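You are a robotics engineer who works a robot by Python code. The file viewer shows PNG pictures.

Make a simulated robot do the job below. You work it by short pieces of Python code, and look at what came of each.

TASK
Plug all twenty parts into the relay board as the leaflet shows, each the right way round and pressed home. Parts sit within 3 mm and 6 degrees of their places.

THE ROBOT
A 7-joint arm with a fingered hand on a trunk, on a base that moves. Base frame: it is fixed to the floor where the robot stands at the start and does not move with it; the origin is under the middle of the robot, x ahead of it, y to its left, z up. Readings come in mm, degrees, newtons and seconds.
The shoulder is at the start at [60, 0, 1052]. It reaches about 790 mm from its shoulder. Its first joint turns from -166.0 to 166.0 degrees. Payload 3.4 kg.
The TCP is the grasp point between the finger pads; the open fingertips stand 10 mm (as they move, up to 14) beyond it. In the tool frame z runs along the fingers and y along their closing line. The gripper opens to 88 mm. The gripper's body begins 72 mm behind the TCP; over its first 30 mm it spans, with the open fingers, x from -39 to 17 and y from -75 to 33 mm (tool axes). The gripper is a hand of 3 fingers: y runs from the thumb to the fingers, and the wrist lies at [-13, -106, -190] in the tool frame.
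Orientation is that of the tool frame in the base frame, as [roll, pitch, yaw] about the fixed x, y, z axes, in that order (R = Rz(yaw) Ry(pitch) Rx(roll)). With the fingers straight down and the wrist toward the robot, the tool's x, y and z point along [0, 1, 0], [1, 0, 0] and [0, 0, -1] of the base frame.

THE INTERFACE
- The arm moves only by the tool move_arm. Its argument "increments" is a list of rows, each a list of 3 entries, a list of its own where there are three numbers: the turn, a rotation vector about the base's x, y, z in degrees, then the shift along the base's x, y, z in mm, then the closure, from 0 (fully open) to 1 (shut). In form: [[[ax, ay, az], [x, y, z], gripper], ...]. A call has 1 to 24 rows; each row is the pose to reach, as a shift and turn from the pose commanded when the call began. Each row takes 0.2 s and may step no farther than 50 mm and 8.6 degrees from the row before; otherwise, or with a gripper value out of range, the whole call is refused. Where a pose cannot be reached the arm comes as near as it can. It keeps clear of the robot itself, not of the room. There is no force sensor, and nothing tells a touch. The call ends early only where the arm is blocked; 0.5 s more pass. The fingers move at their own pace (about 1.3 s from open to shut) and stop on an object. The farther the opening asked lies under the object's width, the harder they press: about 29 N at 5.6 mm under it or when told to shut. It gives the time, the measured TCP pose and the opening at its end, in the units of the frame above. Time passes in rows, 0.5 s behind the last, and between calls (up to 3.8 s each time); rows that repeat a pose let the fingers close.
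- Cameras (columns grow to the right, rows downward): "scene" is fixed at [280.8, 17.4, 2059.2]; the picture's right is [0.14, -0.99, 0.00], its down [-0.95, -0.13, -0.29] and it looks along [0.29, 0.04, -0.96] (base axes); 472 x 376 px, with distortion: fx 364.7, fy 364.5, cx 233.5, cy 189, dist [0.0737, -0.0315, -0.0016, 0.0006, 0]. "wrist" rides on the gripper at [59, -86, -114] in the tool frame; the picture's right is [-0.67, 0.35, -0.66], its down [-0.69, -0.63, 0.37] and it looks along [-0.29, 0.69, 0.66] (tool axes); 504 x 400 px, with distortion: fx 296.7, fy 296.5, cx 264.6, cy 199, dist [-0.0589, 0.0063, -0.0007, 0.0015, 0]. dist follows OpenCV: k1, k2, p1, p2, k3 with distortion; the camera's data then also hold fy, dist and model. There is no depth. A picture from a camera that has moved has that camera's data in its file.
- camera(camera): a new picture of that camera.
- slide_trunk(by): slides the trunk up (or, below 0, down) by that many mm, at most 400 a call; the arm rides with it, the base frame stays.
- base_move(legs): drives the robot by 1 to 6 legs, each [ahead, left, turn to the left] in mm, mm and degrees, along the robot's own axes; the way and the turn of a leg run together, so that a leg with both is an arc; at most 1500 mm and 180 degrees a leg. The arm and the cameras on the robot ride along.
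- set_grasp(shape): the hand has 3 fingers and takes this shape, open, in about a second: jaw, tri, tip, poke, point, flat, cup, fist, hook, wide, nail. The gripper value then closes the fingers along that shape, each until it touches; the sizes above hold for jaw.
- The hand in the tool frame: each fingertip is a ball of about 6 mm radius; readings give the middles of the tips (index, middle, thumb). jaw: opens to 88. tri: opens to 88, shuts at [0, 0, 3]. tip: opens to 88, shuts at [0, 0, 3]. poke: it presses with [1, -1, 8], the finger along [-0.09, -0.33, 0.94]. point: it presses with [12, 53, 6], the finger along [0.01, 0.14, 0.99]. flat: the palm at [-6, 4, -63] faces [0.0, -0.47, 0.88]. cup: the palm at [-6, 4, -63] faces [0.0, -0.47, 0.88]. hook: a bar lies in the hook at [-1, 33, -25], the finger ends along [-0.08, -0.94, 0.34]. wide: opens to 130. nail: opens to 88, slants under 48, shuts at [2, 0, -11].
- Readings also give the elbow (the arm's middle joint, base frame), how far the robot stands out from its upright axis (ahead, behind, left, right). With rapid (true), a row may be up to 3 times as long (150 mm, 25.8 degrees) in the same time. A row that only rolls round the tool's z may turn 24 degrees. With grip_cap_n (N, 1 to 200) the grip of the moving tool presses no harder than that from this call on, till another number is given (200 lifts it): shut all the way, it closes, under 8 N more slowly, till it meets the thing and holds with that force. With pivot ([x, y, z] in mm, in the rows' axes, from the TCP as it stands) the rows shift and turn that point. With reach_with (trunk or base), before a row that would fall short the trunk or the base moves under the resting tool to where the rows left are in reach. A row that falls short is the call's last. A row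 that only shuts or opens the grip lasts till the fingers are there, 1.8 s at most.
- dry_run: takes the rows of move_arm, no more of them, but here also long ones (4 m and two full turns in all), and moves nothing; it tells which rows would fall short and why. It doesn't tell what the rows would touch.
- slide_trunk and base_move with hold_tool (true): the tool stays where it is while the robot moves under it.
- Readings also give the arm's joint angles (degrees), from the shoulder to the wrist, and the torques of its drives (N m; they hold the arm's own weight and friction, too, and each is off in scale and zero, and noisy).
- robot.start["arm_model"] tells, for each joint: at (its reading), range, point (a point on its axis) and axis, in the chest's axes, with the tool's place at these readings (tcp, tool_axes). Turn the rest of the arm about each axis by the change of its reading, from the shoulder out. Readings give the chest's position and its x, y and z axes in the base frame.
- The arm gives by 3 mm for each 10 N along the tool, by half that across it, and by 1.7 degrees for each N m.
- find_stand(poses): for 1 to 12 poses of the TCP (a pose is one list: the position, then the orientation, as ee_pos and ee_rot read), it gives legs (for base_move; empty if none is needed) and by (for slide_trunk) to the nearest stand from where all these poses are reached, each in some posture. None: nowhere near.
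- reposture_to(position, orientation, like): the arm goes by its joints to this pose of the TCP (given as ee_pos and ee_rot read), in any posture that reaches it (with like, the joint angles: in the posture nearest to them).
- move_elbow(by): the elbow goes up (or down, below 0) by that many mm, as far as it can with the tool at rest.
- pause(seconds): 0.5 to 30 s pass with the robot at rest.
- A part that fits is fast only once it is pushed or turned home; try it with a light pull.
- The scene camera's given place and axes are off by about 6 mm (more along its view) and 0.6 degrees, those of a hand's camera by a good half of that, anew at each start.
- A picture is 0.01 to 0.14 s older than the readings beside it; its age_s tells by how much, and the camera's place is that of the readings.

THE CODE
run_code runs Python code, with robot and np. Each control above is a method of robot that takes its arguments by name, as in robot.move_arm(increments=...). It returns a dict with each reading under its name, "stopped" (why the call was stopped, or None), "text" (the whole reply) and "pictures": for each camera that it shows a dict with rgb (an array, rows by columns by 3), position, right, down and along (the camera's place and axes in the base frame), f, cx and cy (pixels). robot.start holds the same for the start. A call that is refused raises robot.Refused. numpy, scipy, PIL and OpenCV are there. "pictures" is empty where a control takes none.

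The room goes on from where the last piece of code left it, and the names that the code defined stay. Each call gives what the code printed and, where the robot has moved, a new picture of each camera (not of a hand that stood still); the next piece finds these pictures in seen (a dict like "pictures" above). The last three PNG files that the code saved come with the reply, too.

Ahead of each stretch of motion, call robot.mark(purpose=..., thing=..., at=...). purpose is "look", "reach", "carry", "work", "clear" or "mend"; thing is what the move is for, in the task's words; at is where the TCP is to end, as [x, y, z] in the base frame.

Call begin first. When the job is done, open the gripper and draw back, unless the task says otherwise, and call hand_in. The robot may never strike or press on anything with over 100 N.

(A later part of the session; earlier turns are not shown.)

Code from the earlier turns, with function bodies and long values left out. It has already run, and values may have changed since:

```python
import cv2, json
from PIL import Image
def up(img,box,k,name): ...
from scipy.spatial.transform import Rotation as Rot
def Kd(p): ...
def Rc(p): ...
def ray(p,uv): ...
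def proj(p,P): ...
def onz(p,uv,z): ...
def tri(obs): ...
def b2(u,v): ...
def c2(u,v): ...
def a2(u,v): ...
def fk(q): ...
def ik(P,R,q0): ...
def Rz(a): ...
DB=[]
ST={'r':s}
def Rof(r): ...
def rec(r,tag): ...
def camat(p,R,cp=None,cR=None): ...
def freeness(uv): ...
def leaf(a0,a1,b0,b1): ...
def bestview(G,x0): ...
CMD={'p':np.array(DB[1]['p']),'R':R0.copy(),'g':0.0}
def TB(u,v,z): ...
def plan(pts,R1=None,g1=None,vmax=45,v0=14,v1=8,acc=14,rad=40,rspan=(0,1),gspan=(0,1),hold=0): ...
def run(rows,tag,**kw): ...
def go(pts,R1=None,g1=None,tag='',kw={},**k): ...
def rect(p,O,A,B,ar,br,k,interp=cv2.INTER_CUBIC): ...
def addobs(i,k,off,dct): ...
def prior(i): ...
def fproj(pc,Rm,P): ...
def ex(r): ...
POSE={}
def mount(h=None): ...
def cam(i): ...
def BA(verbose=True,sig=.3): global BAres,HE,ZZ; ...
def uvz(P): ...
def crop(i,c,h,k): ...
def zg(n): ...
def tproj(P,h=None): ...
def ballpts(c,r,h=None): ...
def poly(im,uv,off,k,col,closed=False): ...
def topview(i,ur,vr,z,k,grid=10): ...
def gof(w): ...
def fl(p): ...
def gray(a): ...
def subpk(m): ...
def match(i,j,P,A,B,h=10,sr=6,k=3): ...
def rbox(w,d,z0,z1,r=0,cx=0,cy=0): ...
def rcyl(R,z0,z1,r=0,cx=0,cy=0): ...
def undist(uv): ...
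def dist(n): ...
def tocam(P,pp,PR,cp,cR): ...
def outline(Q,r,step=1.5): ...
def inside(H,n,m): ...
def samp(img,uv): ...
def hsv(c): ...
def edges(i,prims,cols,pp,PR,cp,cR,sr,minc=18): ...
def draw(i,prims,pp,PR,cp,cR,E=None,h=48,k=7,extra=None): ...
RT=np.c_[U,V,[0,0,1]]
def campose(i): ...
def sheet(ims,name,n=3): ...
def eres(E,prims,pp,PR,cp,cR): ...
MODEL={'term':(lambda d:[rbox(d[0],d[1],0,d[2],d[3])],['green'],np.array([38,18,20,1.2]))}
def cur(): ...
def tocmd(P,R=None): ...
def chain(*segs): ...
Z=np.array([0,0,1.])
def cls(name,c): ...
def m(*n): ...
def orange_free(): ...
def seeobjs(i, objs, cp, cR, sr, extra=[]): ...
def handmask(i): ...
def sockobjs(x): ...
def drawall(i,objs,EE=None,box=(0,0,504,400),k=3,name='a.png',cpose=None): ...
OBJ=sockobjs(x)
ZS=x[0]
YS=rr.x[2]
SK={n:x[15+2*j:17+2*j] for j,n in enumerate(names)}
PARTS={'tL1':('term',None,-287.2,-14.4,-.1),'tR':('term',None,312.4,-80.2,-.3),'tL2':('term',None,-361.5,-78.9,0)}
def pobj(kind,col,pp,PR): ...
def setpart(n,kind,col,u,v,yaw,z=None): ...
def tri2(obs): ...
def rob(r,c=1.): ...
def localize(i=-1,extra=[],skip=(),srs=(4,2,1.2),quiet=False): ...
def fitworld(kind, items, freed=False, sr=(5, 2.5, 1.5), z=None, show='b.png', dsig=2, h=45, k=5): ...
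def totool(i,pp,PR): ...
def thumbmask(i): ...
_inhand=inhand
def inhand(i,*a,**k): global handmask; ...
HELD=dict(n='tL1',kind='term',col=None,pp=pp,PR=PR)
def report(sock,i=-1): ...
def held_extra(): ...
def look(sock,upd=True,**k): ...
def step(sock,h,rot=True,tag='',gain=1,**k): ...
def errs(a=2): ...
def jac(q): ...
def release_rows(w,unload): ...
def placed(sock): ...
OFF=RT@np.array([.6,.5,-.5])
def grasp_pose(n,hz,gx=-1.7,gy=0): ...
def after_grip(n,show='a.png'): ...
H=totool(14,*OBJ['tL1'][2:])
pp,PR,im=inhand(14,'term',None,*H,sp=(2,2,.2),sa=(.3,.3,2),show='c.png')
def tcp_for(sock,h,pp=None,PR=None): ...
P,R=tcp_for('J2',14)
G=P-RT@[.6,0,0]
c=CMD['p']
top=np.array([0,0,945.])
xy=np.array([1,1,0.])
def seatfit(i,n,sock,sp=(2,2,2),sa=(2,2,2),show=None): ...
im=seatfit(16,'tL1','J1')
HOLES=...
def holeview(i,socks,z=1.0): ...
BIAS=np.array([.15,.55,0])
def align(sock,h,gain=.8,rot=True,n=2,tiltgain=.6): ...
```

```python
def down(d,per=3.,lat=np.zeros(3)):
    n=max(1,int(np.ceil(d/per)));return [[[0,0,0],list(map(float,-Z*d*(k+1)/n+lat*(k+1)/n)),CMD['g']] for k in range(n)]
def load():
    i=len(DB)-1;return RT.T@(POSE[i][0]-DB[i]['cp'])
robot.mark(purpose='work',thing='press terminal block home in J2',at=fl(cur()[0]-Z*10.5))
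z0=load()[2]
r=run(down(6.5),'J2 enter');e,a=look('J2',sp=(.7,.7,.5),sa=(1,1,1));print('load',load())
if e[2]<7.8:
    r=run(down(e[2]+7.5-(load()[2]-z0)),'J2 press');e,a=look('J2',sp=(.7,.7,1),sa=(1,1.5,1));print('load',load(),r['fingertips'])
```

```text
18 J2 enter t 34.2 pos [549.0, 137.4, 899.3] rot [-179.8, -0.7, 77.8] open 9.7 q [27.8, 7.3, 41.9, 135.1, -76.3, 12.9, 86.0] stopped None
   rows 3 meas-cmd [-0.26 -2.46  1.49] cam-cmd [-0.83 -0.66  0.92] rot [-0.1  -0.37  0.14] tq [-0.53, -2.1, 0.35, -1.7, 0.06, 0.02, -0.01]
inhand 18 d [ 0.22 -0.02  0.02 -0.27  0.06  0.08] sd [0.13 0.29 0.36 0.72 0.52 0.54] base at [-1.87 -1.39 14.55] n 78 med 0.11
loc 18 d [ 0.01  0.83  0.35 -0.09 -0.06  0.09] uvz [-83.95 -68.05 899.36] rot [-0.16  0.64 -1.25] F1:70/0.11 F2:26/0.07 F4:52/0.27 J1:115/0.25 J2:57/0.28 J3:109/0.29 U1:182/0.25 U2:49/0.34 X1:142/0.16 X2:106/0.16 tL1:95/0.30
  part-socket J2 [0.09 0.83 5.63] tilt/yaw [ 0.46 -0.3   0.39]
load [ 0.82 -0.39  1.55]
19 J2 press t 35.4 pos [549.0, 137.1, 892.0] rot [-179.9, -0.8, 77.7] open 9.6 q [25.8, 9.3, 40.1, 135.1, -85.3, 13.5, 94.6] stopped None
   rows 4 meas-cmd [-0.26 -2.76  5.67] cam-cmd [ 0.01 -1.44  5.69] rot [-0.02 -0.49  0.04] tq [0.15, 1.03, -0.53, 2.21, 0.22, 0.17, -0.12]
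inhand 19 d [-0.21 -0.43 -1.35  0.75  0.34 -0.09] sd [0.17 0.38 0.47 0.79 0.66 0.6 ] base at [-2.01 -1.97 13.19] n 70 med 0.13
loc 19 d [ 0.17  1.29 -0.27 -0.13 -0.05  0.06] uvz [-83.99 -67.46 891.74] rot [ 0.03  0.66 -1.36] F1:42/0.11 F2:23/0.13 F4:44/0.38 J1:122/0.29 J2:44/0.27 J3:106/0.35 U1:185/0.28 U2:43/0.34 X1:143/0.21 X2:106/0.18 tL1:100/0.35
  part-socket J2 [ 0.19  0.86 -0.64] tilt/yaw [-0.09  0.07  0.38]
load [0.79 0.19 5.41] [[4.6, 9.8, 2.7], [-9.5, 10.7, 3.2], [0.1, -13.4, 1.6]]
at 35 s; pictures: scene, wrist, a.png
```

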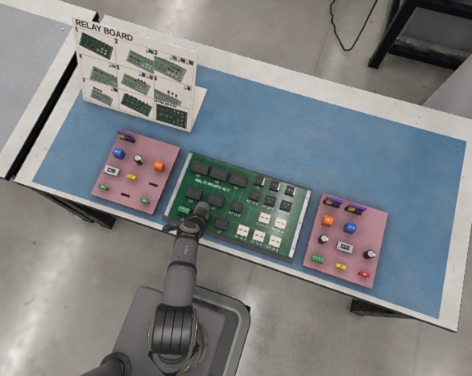

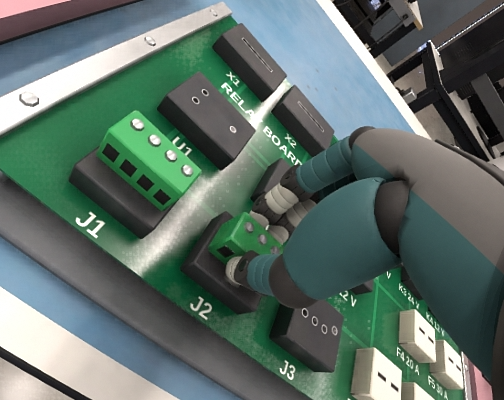

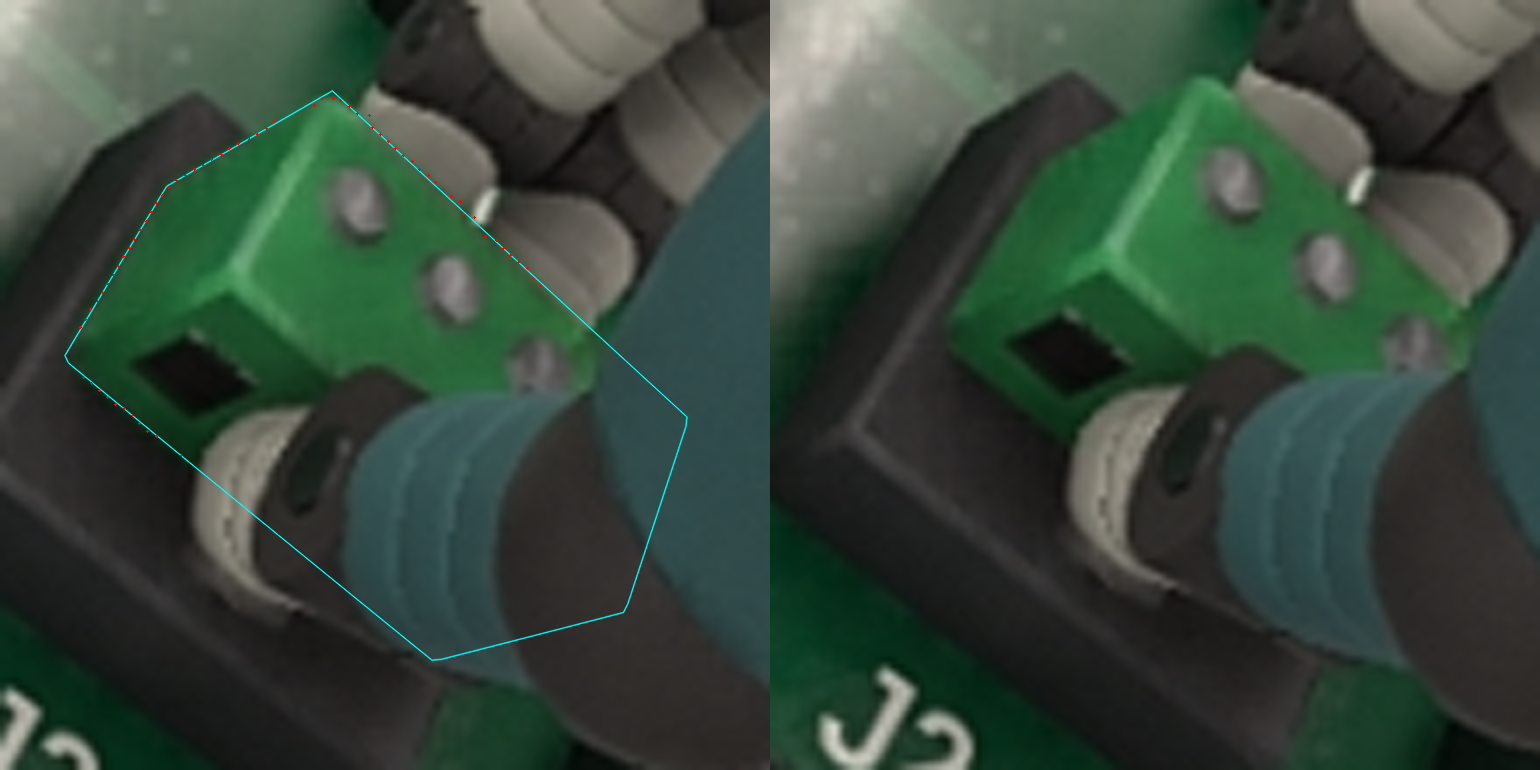

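```python
XY=np.array([1,1,0.])
def at_z(p,z): return p*XY+Z*z
def release(sock,w,what):
    un=max(1.,load()[2]+.7);placed(sock)
    robot.mark(purpose='clear',thing=what,at=fl(cur()[0]+Z*1))
    run(chain(*release_rows(w,un)),'release '+sock)
def pick(n,hz,what,w=None,zt=935,zt0=None,gx=-1.7,gy=0.3,g=1.0,kw={},via=[]):
    P,R=grasp_pose(n,hz,gx,gy);robot.mark(purpose='reach',thing=what,at=fl(P))
    G=P-OFF;c=CMD['p']
    rows=chain(([at_z(c,zt0 or zt)]+via+[at_z(G,zt),G],R,None if w is None else gof(w),dict(v0=10,acc=14,v1=3,rad=[22]+[60]*len(via)+[28],hold=0,rspan=(.1,.8),gspan=(.25,.7))),(None,None,None,{}) if False else ([G+[0,0,1e-4]],None,None,{}),(None,None,g,{}))
    t=robot.dry_run(increments=rows)['text']
    if not t.startswith('every row'): print(t);raise Exception('reach')
    r=run(rows,'grip '+n,**kw);print(r['fingertips']);after_grip(n,'c.png')
def carry(sock,what,h=14,zt=945,zt0=None,via=[]):
    HELD['PR']=Rot.from_matrix([HELD['PR'],HELD['H0'][1]]).mean().as_matrix()
    P,R=tcp_for(sock,h);G=P-RT@[.6,-.3,0];robot.mark(purpose='carry',thing=what,at=fl(P-Z*h));c=CMD['p']
    rows=plan([at_z(c,zt0 or zt-8)]+via+[at_z(G,zt),G],R,v0=6,acc=11,v1=3,rad=[28]+[60]*len(via)+[22],rspan=(.3,.8))
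    t=robot.dry_run(increments=rows)['text']
    if not t.startswith('every row'): print(t);raise Exception('reach')
    run(rows,'hover '+sock);return look(sock,sp=(1,1,.5),sa=(2,2,2))
release('J2',34,'terminal block in J2')
pick('tR',14.5,'terminal block for J3',zt=930)
carry('J3','terminal block to J3');errs(20)
```

```text
20 release J2 t 36.8 pos [548.6, 139.6, 893.4] rot [-179.6, -0.6, 77.7] open 32.7 q [26.1, 8.8, 40.5, 135.2, -82.3, 13.5, 91.9] stopped None
   rows 2 meas-cmd [-0.66 -0.26  0.96] cam-cmd [-0.24  0.49 -0.01] rot [-0.15 -0.16  0.05] tq [0.22, -4.82, 0.56, -3.92, -0.06, 0.01, 0.03]
21 grip tR t 41.6 pos [462.4, -247.4, 875.9] rot [179.8, 0.0, 79.2] open 11.6 q [58.9, 32.9, 8.8, 100.4, 48.7, 32.3, -91.0] stopped None
   rows 15 meas-cmd [-0.43 -1.73  1.  ] cam-cmd [ 0.64 -1.83  0.67] rot [-0.04 -0.2  -0.08] tq [0.85, -9.66, -0.05, -3.86, 0.02, 0.15, 0.01]
[[4.9, 12.1, 3.2], [-8.9, 12.4, 2.8], [0.0, -12.6, 2.0]]
loc 21 d [ 0.04  1.32 -0.45  0.02  0.24 -0.01] uvz [310.53 -80.77 875.28] rot [-0.03 -0.05  0.08] F3:54/0.16 F5:35/0.29 K4:20/0.27 cR1:33/0.29 cR2:31/0.15 oR:73/0.36 yR:107/0.23 rR:54/0.49
H0 [-1.86  0.58 15.39]
inhand 21 d [-0.49 -1.26  0.18 -1.48 -0.04 -0.2 ] sd [0.13 0.25 0.27 0.81 0.53 0.64] base at [-2.35 -0.35 15.54] n 75 med 0.12
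22 hover J3 t 44.7 pos [536.5, 75.3, 909.6] rot [-179.3, -0.3, 79.3] open 10.6 q [31.1, 2.8, 31.4, 136.1, -13.4, 5.3, 13.0] stopped None
   rows 13 meas-cmd [ 0.51 -1.34  0.9 ] cam-cmd [ 1.33 -0.64  0.1 ] rot [ 0.32 -0.13 -0.13] tq [-0.28, -4.2, -0.08, -4.02, -0.03, -0.48, 0.06]
inhand 22 d [ 0.07 -0.42  0.12 -0.35  0.08 -0.85] sd [0.17 0.35 0.41 1.05 0.84 0.77] base at [-2.27 -0.66 15.67] n 64 med 0.09
loc 22 d [-0.18  0.47 -0.19 -0.15 -0.03 -0.06] uvz [-19.81 -68.13 909.01] rot [-0.63  0.1   0.12] F1:98/0.23 F2:41/0.11 F3:25/0.09 F4:28/0.18 F5:76/0.18 J1:83/0.37 J2:97/0.43 J3:64/0.34 K4:9/0.30 U1:204/0.18 U2:172/0.23 X1:87/0.14 X2:132/0.11 X3:92/0.15 tL1:83/0.19 tL2:87/0.37
  part-socket J3 [-0.2   1.4  14.18] tilt/yaw [0.48 0.23 0.7 ]
21 grip tR err uvz [0.43 0.23 0.38] rot [-0.03 -0.05 -0.03] dq [  32.8   24.1  -31.7  -34.8  131.    18.8 -182.9]
22 hover J3 err uvz [0.37 0.83 0.31] rot [ 0.14  0.14 -0.15] dq [-27.8 -30.1  22.6  35.7 -62.1 -27.  104. ]
at 45 s; pictures: scene, wrist, c.png, a.png
```

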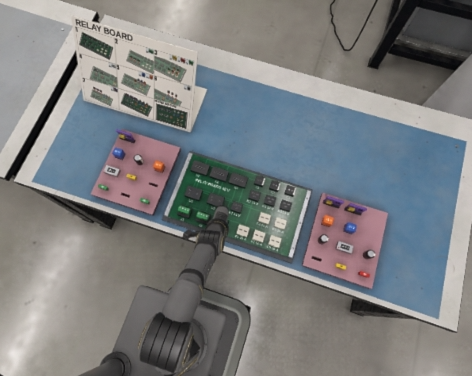

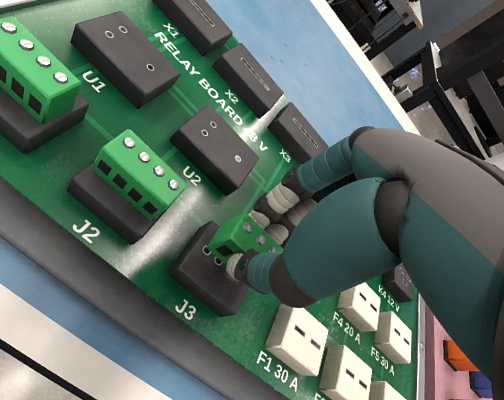

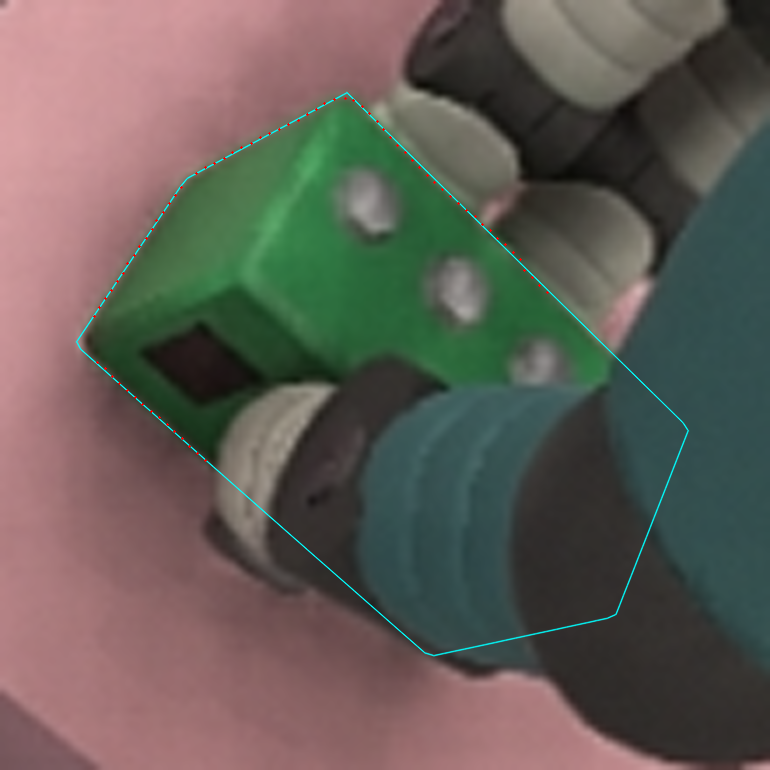

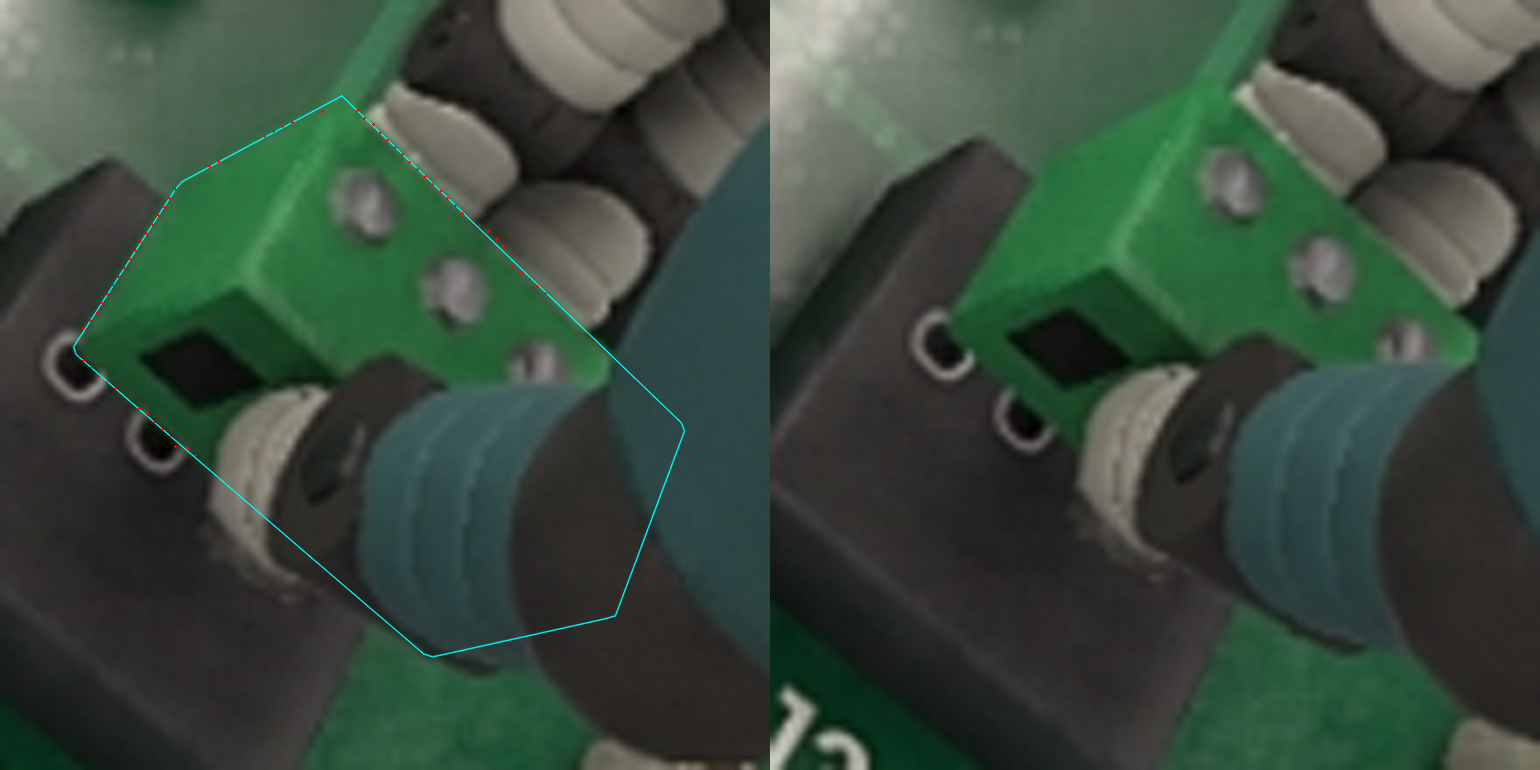

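```python
def ext(rows,d,per=3.):
    a,b,g=rows[-1];n=max(1,int(np.ceil(d/per)));return rows+[[a,list(map(float,np.array(b)-Z*d*(k+1)/n)),g] for k in range(n)]
def insert(sock,what,hpin=9,over=7.5,gain=.85):
    z0=load()[2];robot.mark(purpose='work',thing=what,at=fl(tcp_for(sock,0)[0]))
    rows=ext(align(sock,hpin+1.8,gain),6.6);t=robot.dry_run(increments=rows)['text']
    if not t.startswith('every row'): print(t);raise Exception('reach')
    run(rows,sock+' enter');e,a=look(sock,sp=(.7,.7,.5),sa=(1,1,1));print('load',load());ST['z0']=z0
    if e[2]<hpin-1.3 and np.abs(a).max()<3.5:
        r=run(down(e[2]+over-(load()[2]-z0),3.5),sock+' press');e,a=look(sock,sp=(.7,.7,1),sa=(1,1.5,1));print('load',load(),r['fingertips']);return abs(e[2])<1 and np.abs(a).max()<2
    return False
insert('J3','press terminal block home in J3')
```

```text
23 J3 enter t 46.2 pos [536.1, 74.0, 900.6] rot [-179.0, 0.1, 78.7] open 10.6 q [22.0, 4.1, 22.5, 136.3, -26.9, 4.4, 26.8] stopped None
   rows 5 meas-cmd [ 0.77 -2.49  1.89] cam-cmd [ 0.19 -1.26  1.31] rot [ 0.06 -0.07 -0.03] tq [0.16, -3.26, -0.46, -1.41, -0.09, 0.42, -0.02]
inhand 23 d [-0.11  0.13 -0.11 -0.07  0.09  0.06] sd [0.15 0.3  0.36 0.73 0.65 0.56] base at [-2.36 -0.51 15.56] n 64 med 0.07
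loc 23 d [ 0.2   1.39  0.69 -0.15 -0.02  0.01] uvz [-19.57 -68.82 900.99] rot [-0.91 -0.18 -0.4 ] F1:92/0.21 F2:48/0.13 F3:31/0.08 F4:22/0.26 F5:47/0.24 J1:90/0.36 J2:91/0.43 J3:62/0.45 U1:185/0.15 U2:171/0.26 X1:70/0.18 X2:133/0.14 X3:96/0.19 tL1:78/0.16 tL2:90/0.35
  part-socket J3 [0.2  0.76 6.29] tilt/yaw [0.27 0.03 0.12]
load [0.35 0.75 2.29]
24 J3 press t 47.6 pos [536.2, 76.1, 893.2] rot [-179.5, 0.2, 78.8] open 11.4 q [4.7, 5.5, 5.3, 136.6, -37.7, 2.1, 38.4] stopped None
   rows 4 meas-cmd [ 0.87 -0.39  6.3 ] cam-cmd [0.21 0.08 5.15] rot [-0.13 -0.54  0.07] tq [-1.0, 1.51, 1.04, 2.93, -0.06, 1.25, -0.05]
inhand 24 d [-0.55 -0.25 -1.2   0.36  0.33 -0.02] sd [0.18 0.38 0.45 0.78 0.71 0.6 ] base at [-2.83 -0.85 14.37] n 66 med 0.1
loc 24 d [ 0.49  0.43  0.26 -0.08  0.02 -0.07] uvz [-20.38 -68.61 892.88] rot [-0.56 -0.26 -0.48] F1:75/0.15 F2:46/0.11 F3:27/0.11 F4:37/0.27 F5:30/0.15 J1:88/0.23 J2:112/0.38 J3:64/0.46 U1:170/0.22 U2:178/0.22 X1:59/0.24 X2:131/0.15 X3:90/0.20 tL1:65/0.16 tL2:93/0.36
  part-socket J3 [-0.12  0.73 -0.63] tilt/yaw [0.27 0.28 0.06]
load [-0.46  0.96  5.98] [[5.1, 10.3, 3.4], [-8.9, 12.4, 2.8], [-0.2, -12.7, 1.9]]
at 48 s; pictures: scene, wrist, a.png
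```

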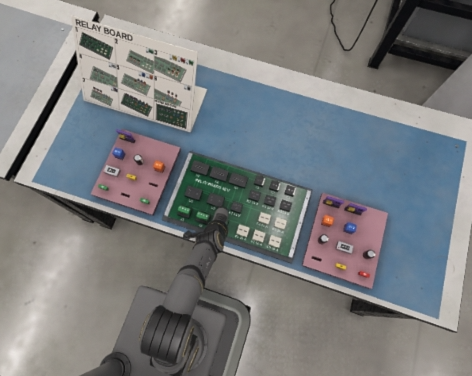

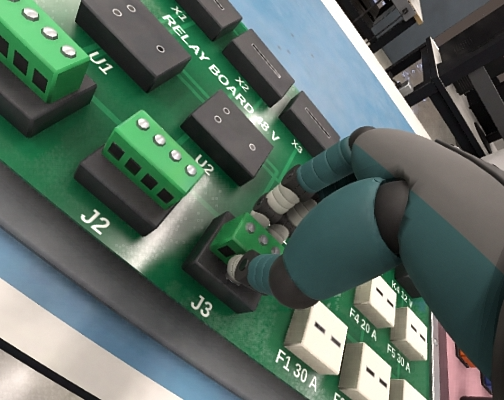

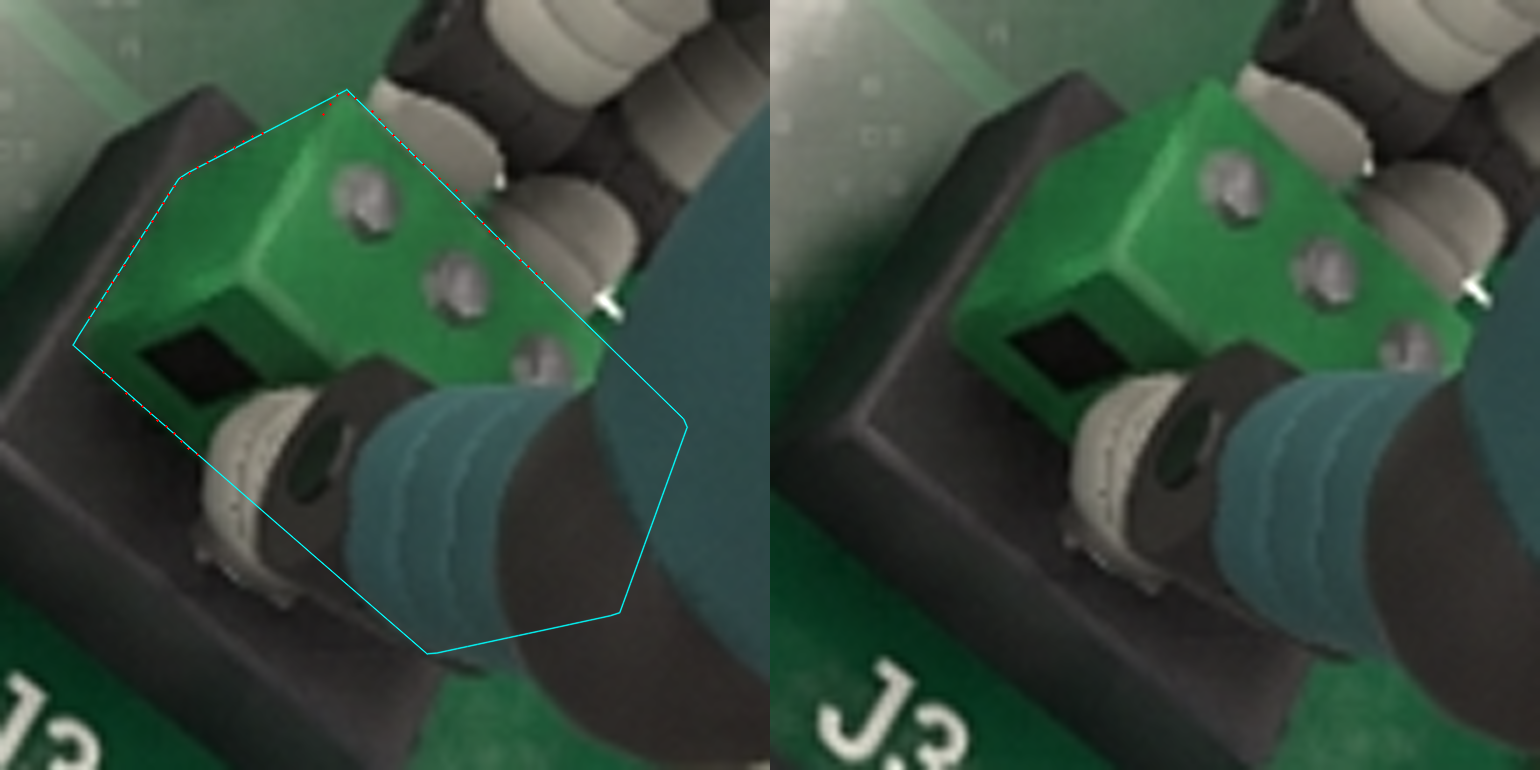

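```python
release('J3',30,'terminal block in J3')
setpart('gL2','fuse','green',-286.9,-79.3,0)
pick('gL2',16.5,'green 30 A fuse for F1',zt=938)
carry('F1','green 30 A fuse to F1',h=16,zt=948);errs(25)
```

```text
25 release J3 t 50.0 pos [536.0, 76.3, 893.3] rot [-179.1, 0.3, 78.7] open 31.1 q [7.9, 5.2, 8.6, 136.6, -35.0, 2.8, 35.5] stopped None
   rows 2 meas-cmd [ 0.67 -0.19 -0.28] cam-cmd [ 1.24 -0.78 -1.21] rot [-0.15 -0.13 -0.03] tq [-0.2, -5.08, -0.08, -4.16, -0.03, -0.39, 0.05]
26 grip gL2 t 55.0 pos [576.0, 340.9, 876.6] rot [-179.9, 0.2, 79.3] open 2.3 q [-5.9, 33.9, 46.1, 112.2, -83.9, 46.6, 106.0] stopped None
   rows 13 meas-cmd [ 1.01 -2.14 -0.3 ] cam-cmd [ 2.43 -1.36 -1.77] rot [-0.18  0.14  0.02] tq [0.02, -8.21, 3.13, -3.06, -0.06, -0.08, 0.04]
[[5.7, 7.3, 3.5], [-8.9, 7.8, 3.6], [0.2, -9.0, 1.9]]
loc 26 d [ 0.1   0.76  0.13  0.05  0.02 -0.01] uvz [-288.56  -78.13  876.  ] rot [-0.16 -0.18  0.22] J1:49/0.15 U1:28/0.11 cL:92/0.18 oL:80/0.24 bL:8/0.29 yL:119/0.21 gL1:20/0.32 dL:74/0.30
H0 [-1.61 -1.13 16.1 ]
inhand 26 d [ 0.13 -0.29 -0.02  1.08  0.31  0.71] sd [0.13 0.25 0.29 0.52 0.48 0.85] base at [-1.4  -1.69 16.07] n 59 med 0.14
27 hover F1 t 58.2 pos [522.2, -0.4, 911.8] rot [179.6, 0.3, 79.5] open 1.8 q [17.3, 3.5, 2.0, 134.8, 59.2, 10.4, -71.4] stopped None
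   rows 13 meas-cmd [-0.68 -2.31  0.57] cam-cmd [-1.08 -0.45 -1.26] rot [ 0.03 -0.03 -0.23] tq [0.35, -5.53, 0.24, -3.97, 0.19, -0.1, -0.01]
inhand 27 d [-0.24 -0.15 -0.05  1.52 -1.05  1.67] sd [0.18 0.37 0.45 0.66 0.53 1.18] base at [-1.82 -2.22 15.94] n 49 med 0.1
loc 27 d [-0.13  1.4  -0.37 -0.08  0.05  0.06] uvz [ 55.85 -68.96 910.52] rot [ 0.39 -0.42  0.44] C1:44/0.31 F1:112/0.19 F2:84/0.19 F3:86/0.09 F5:38/0.16 J2:62/0.47 J3:121/0.58 K1:122/0.15 K2:52/0.31 U1:26/0.21 U2:187/0.19 X2:89/0.15 X3:136/0.13 cR1:45/0.19 oR:14/0.27 tL2:73/0.15 tR:88/0.39
  part-socket F1 [ 0.17 -0.68 15.41] tilt/yaw [-1.49 -1.13 -1.8 ]
26 grip gL2 err uvz [ 0.64  1.97 -0.9 ] rot [-0.16 -0.18  0.11] dq [-13.8  28.7  37.5 -24.4 -48.9  43.8  70.5]
27 hover F1 err uvz [ 0.17 -0.99 -0.72] rot [ 0.01 -0.08 -0.12] dq [  23.2  -30.4  -44.1   22.6  143.1  -36.2 -177.4]
at 58 s; pictures: scene, wrist, c.png, a.png
```

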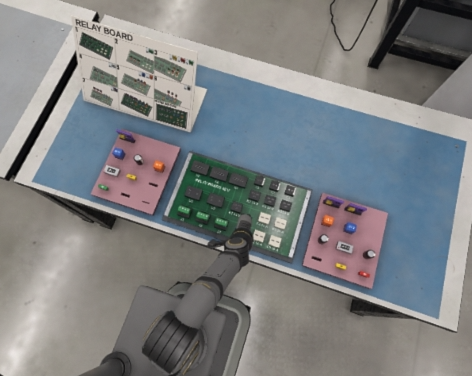

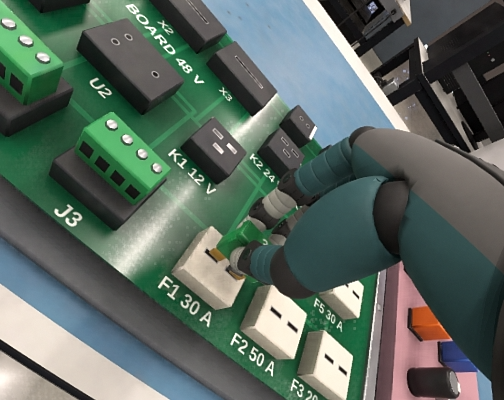

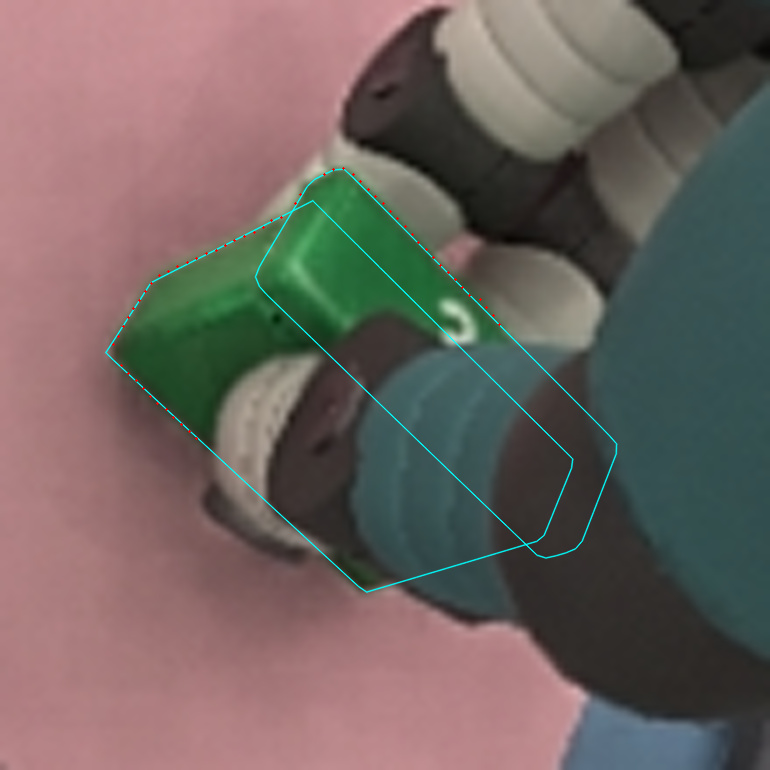

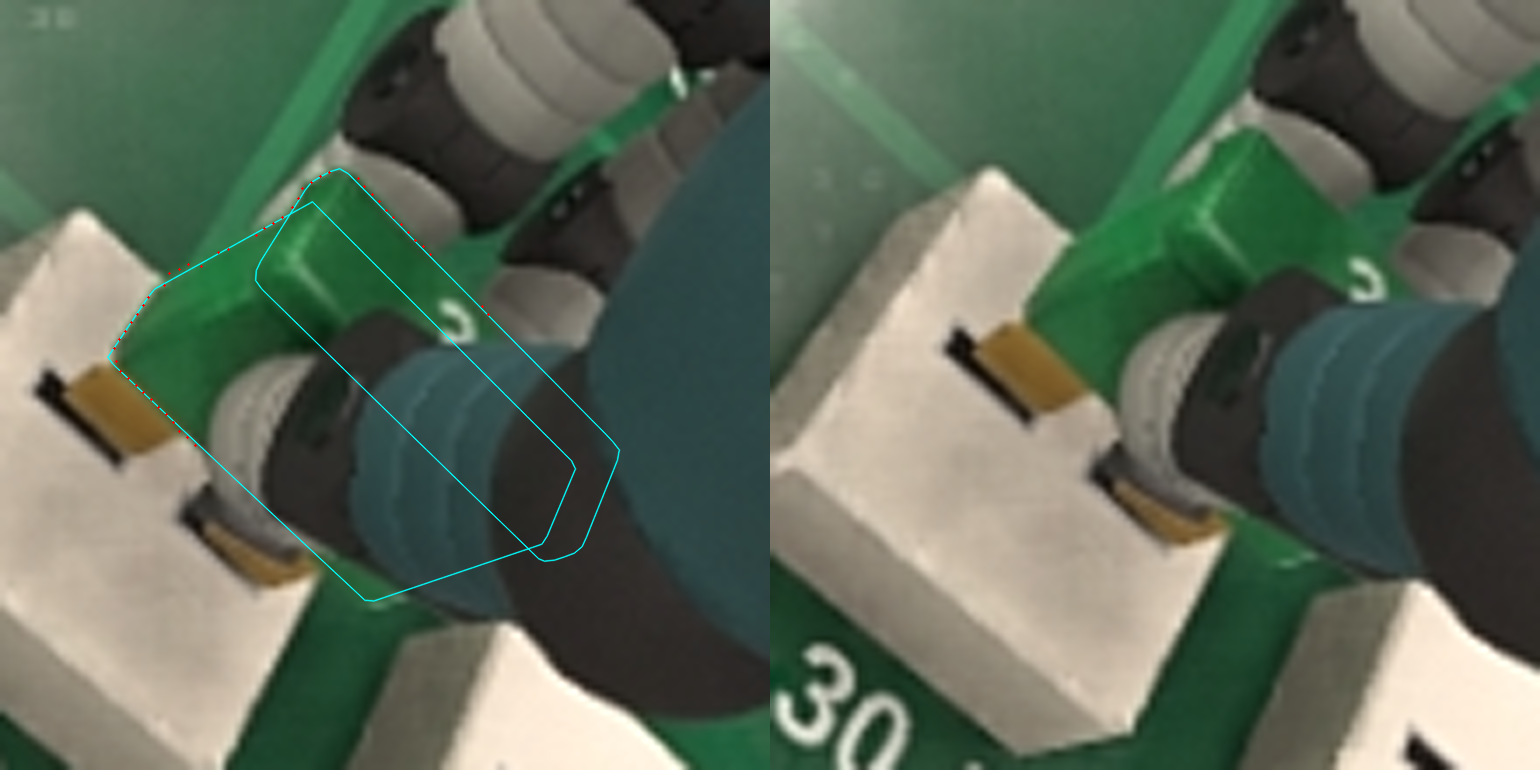

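```python
_cls1=cls
def cls(name,c):
    if name=='brass':
        h,s_,v=hsv(c).T;return (h>25)&(h<55)&(s_>.38)
    return _cls1(name,c)
fb=MODEL['fuse'][0];df=MODEL['fuse'][2][:7]
def fuseH(d): return fb(d[:7])+[rbox(d[7],1.2,-d[8],0,0,cx=-8),rbox(d[7],1.2,-d[8],0,0,cx=8)]
i=27;cp,cR=mount()
# blade corners picked in the enlarged picture
c=fproj(cp,cR,np.vstack([P for P,r in fb(df)]).mean(0)@HELD['PR'].T+HELD['pp']);off=np.round(c)-55
for uv in [(63,395),(135,457),(200,533),(270,590)]:
    q=off+(np.array(uv)+.5)/7-.5;n=np.r_[undist(q)[0],1];o=HELD['PR'].T@(cp-HELD['pp']);dv=HELD['PR'].T@cR@n;print(o+dv*(-.6-o[1])/dv[1])
MODEL['fuseH']=(fuseH,['col','col','brass','brass'],np.r_[df,8,10])
for L,Wd in [(9,8),(10,8),(11,8),(10,7),(10,9)]:
    MODEL['fuseH'][2][7:]=[Wd,L];pp,PR,im=inhand(27,'fuseH','green',HELD['pp'],HELD['H0'][1],sp=(1,1,.3),sa=(2,2,2),srs=(2.5,1.5,1.2))
    if (L,Wd)==(10,8): Image.fromarray(im).save('a.png')
```

```text
[-11.68  -0.6  -11.96]
[ -4.06  -0.6  -11.47]
[  4.67  -0.6  -13.12]
[ 12.18  -0.6  -12.33]
inhand 27 d [ 0.17  0.5  -0.05  1.57 -1.01  1.54] sd [0.14 0.29 0.29 0.93 0.5  1.26] base at [-1.81 -2.13 15.79] n 43 med 0.11
inhand 27 d [ 0.25  0.34 -0.03  2.9  -0.42  1.29] sd [0.13 0.26 0.29 0.44 0.42 1.18] base at [-1.61 -2.57 15.77] n 50 med 0.13
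inhand 27 d [ 0.29  0.2  -0.01  3.53 -0.16  1.85] sd [0.13 0.25 0.29 0.35 0.37 0.76] base at [-1.48 -2.88 15.76] n 61 med 0.1
inhand 27 d [ 0.27  0.08 -0.02  4.86 -0.4   1.66] sd [0.14 0.25 0.29 0.4  0.38 0.82] base at [-1.56 -3.28 15.67] n 53 med 0.13
inhand 27 d [ 0.24  0.01 -0.04  4.96 -0.65  2.13] sd [0.13 0.25 0.29 0.37 0.45 0.82] base at [-1.62 -3.39 15.63] n 54 med 0.12
at 58 s; pictures: a.png
```

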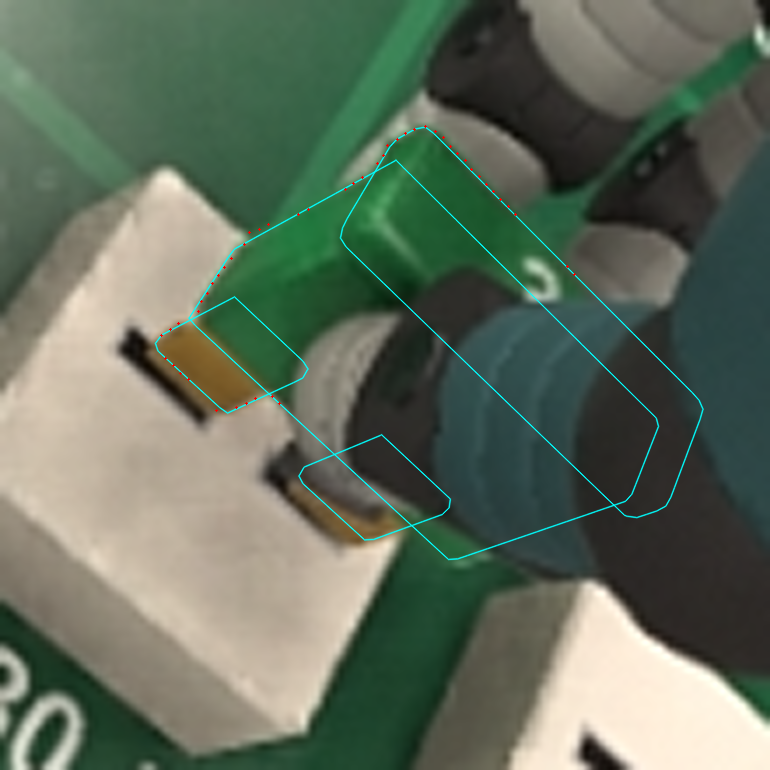

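```python
import inspect
_edges=edges
def edges(i,prims,cols,pp,PR,cp,cR,sr,minc=18):
    global handmask
    if 'brass' not in cols: return _edges(i,prims,cols,pp,PR,cp,cR,sr,minc)
    E1=_edges(i,prims,[None if c=='brass' else c for c in cols],pp,PR,cp,cR,sr,minc)
    sv=handmask;handmask=lambda i:np.zeros((400,504),np.uint8)
    try: E2=_edges(i,prims,[c if c=='brass' else None for c in cols],pp,PR,cp,cR,sr,minc)
    finally: handmask=sv
    return np.vstack([E1,E2])
print(DB[27]['tips'])
ims=[]
for L,Wd in [(11,7.6),(12,7.6),(13,7.6)]:
    MODEL['fuseH'][2][7:]=[Wd,L];pp,PR,im=inhand(27,'fuseH','green',HELD['pp'],HELD['PR'],sp=(1,1,.3),sa=(2,2,2),srs=(2.5,1.5,1.2));ims.append(im[100:650,80:600])
    p,R=POSE[27];print(L,'tip',uvz(p+R@(pp+PR@[0,0,-L]))-np.r_[SK['F1'],ZS],Rot.from_matrix((RT@Rz(YS)).T@R@PR).as_rotvec(degrees=True))
sheet(ims,'a.png')
```

```text
[[  6.    6.2   3.1]
 [-10.6   5.9   3.6]
 [  0.7  -9.    1.9]]
inhand 27 d [ 0.08 -0.22  0.03  1.44  0.38  0.46] sd [0.13 0.24 0.28 0.37 0.34 0.66] base at [-1.64 -2.78 15.92] n 62 med 0.11
11 tip [ 0.12 -1.8   4.45] [-2.94 -0.77 -2.25]
inhand 27 d [ 0.16 -0.31  0.01  2.62  1.12 -0.44] sd [0.14 0.24 0.28 0.38 0.34 0.63] base at [-1.43 -3.11 15.87] n 69 med 0.16
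12 tip [-0.21 -2.44  3.5 ] [-4.14 -0.07 -1.34]
inhand 27 d [ 0.09 -0.16 -0.    1.63  0.46 -0.42] sd [0.13 0.24 0.28 0.33 0.32 0.59] base at [-1.64 -2.74 15.88] n 71 med 0.14
13 tip [ 0.14 -1.9   2.49] [-3.13 -0.71 -1.37]
at 58 s; pictures: a.png
```

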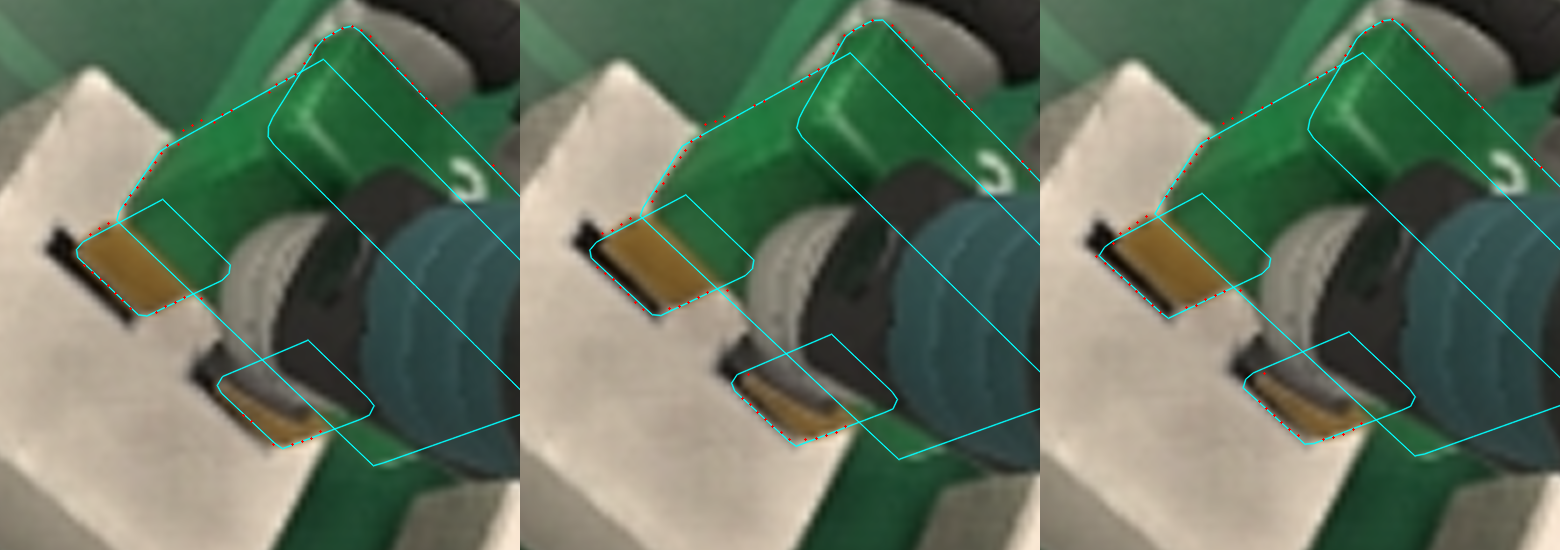

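```python
def align(sock,h,gain=.85,rot=True,n=2,tiltgain=.7,L=10,bias=None):
    p,Rm=cur();arm=Rm@(HELD['pp']+HELD['PR']@[0,0,-L]);bias=BIAS if bias is None else np.array(bias)
    e=TB(*(SK[sock]+bias[:2]),ZS+h-L)-(p+arm);e[:2]*=gain
    rv=Rot.from_matrix(RT@Rz(YS)@(Rm@HELD['PR']).T).as_rotvec(degrees=True)*[tiltgain,tiltgain,1]*rot
    out=[]
    for k in range(n):
        f=min(1,(k+1)/(n-.5)) if n>1 else 1;out.append([list(map(float,rv*f)),list(map(float,e*[f,f,(k+1)/n]-(ex(rv*f)@arm-arm))),CMD['g']])
    return out
def report(sock,i=-1):
    p,R=POSE[i%len(DB)];B=p+R@HELD['pp'];Rp=R@HELD['PR'];e=uvz(B)-np.r_[SK[sock],ZS];a=Rot.from_matrix((RT@Rz(YS)).T@Rp).as_rotvec(degrees=True)
    print('  part-socket',sock,e,'tip',(uvz(B+Rp@[0,0,-10])[:2]-SK[sock]),'tilt/yaw',a);return e,a
MODEL['fuseH'][2][7:]=[7.9,11.3]
pp,PR,im=inhand(27,'fuseH','green',HELD['pp'],HELD['PR'],sp=(1,1,.3),sa=(1,1,2),srs=(1.5,1.2));HELD.update(pp=pp,PR=PR,kind='fuseH');report('F1')
BIAS=np.array([.1,.3,0])
run(align('F1',13),'F1 align');look('F1',sp=(.5,.5,.2),sa=(.7,.7,1),srs=(1.5,1.2))
up(DB[-1]['w']['rgb'],(190,225,260,295),14,'b.png');errs(27)
```

```text
inhand 27 d [ 0.07 -0.17 -0.    1.02  0.33  0.17] sd [0.13 0.24 0.28 0.34 0.33 0.7 ] base at [-1.67 -2.63 15.91] n 61 med 0.12
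  part-socket F1 [ 0.02 -1.09 15.44] tip [ 0.16 -1.53] tilt/yaw [-2.52 -0.81 -1.96]
28 F1 align t 59.1 pos [523.7, 0.4, 910.3] rot [177.8, -0.3, 81.5] open 1.8 q [20.5, 4.0, 4.0, 135.5, 76.1, 11.9, -90.5] stopped None
   rows 2 meas-cmd [ 0.16 -1.26  1.42] cam-cmd [-1.33 -1.18 -1.41] rot [ 0.11 -0.06 -0.19] tq [0.44, -5.05, 0.07, -4.34, 0.21, 0.17, -0.02]
inhand 28 d [-0.47  0.01 -0.03 -0.35 -0.37  0.94] sd [0.1  0.17 0.19 0.29 0.3  0.54] base at [-2.19 -2.57 15.88] n 66 med 0.13
loc 28 d [ 0.8   1.05  0.27 -0.12 -0.03  0.01] uvz [ 55.92 -67.03 909.15] rot [2.24 0.11 2.35] C1:42/0.29 F1:115/0.18 F2:92/0.15 F3:76/0.09 F5:53/0.15 J2:69/0.34 J3:129/0.48 K1:123/0.19 K2:46/0.30 U1:37/0.26 U2:190/0.18 X2:106/0.12 X3:129/0.12 cR1:25/0.25 oR:20/0.14 tL2:72/0.20 tR:94/0.37
  part-socket F1 [ 0.54  1.49 14.01] tip [0.64 1.44] tilt/yaw [-0.32 -0.61 -1.  ]
27 hover F1 err uvz [ 0.17 -0.99 -0.72] rot [ 0.01 -0.08 -0.12] dq [  23.2  -30.4  -44.1   22.6  143.1  -36.2 -177.4]
28 F1 align err uvz [0.12 0.24 0.27] rot [ 0.08 -0.11 -0.16] dq [  3.2   0.5   2.    0.7  16.9   1.5 -19.1]
at 59 s; pictures: scene, wrist, a.png, b.png
```

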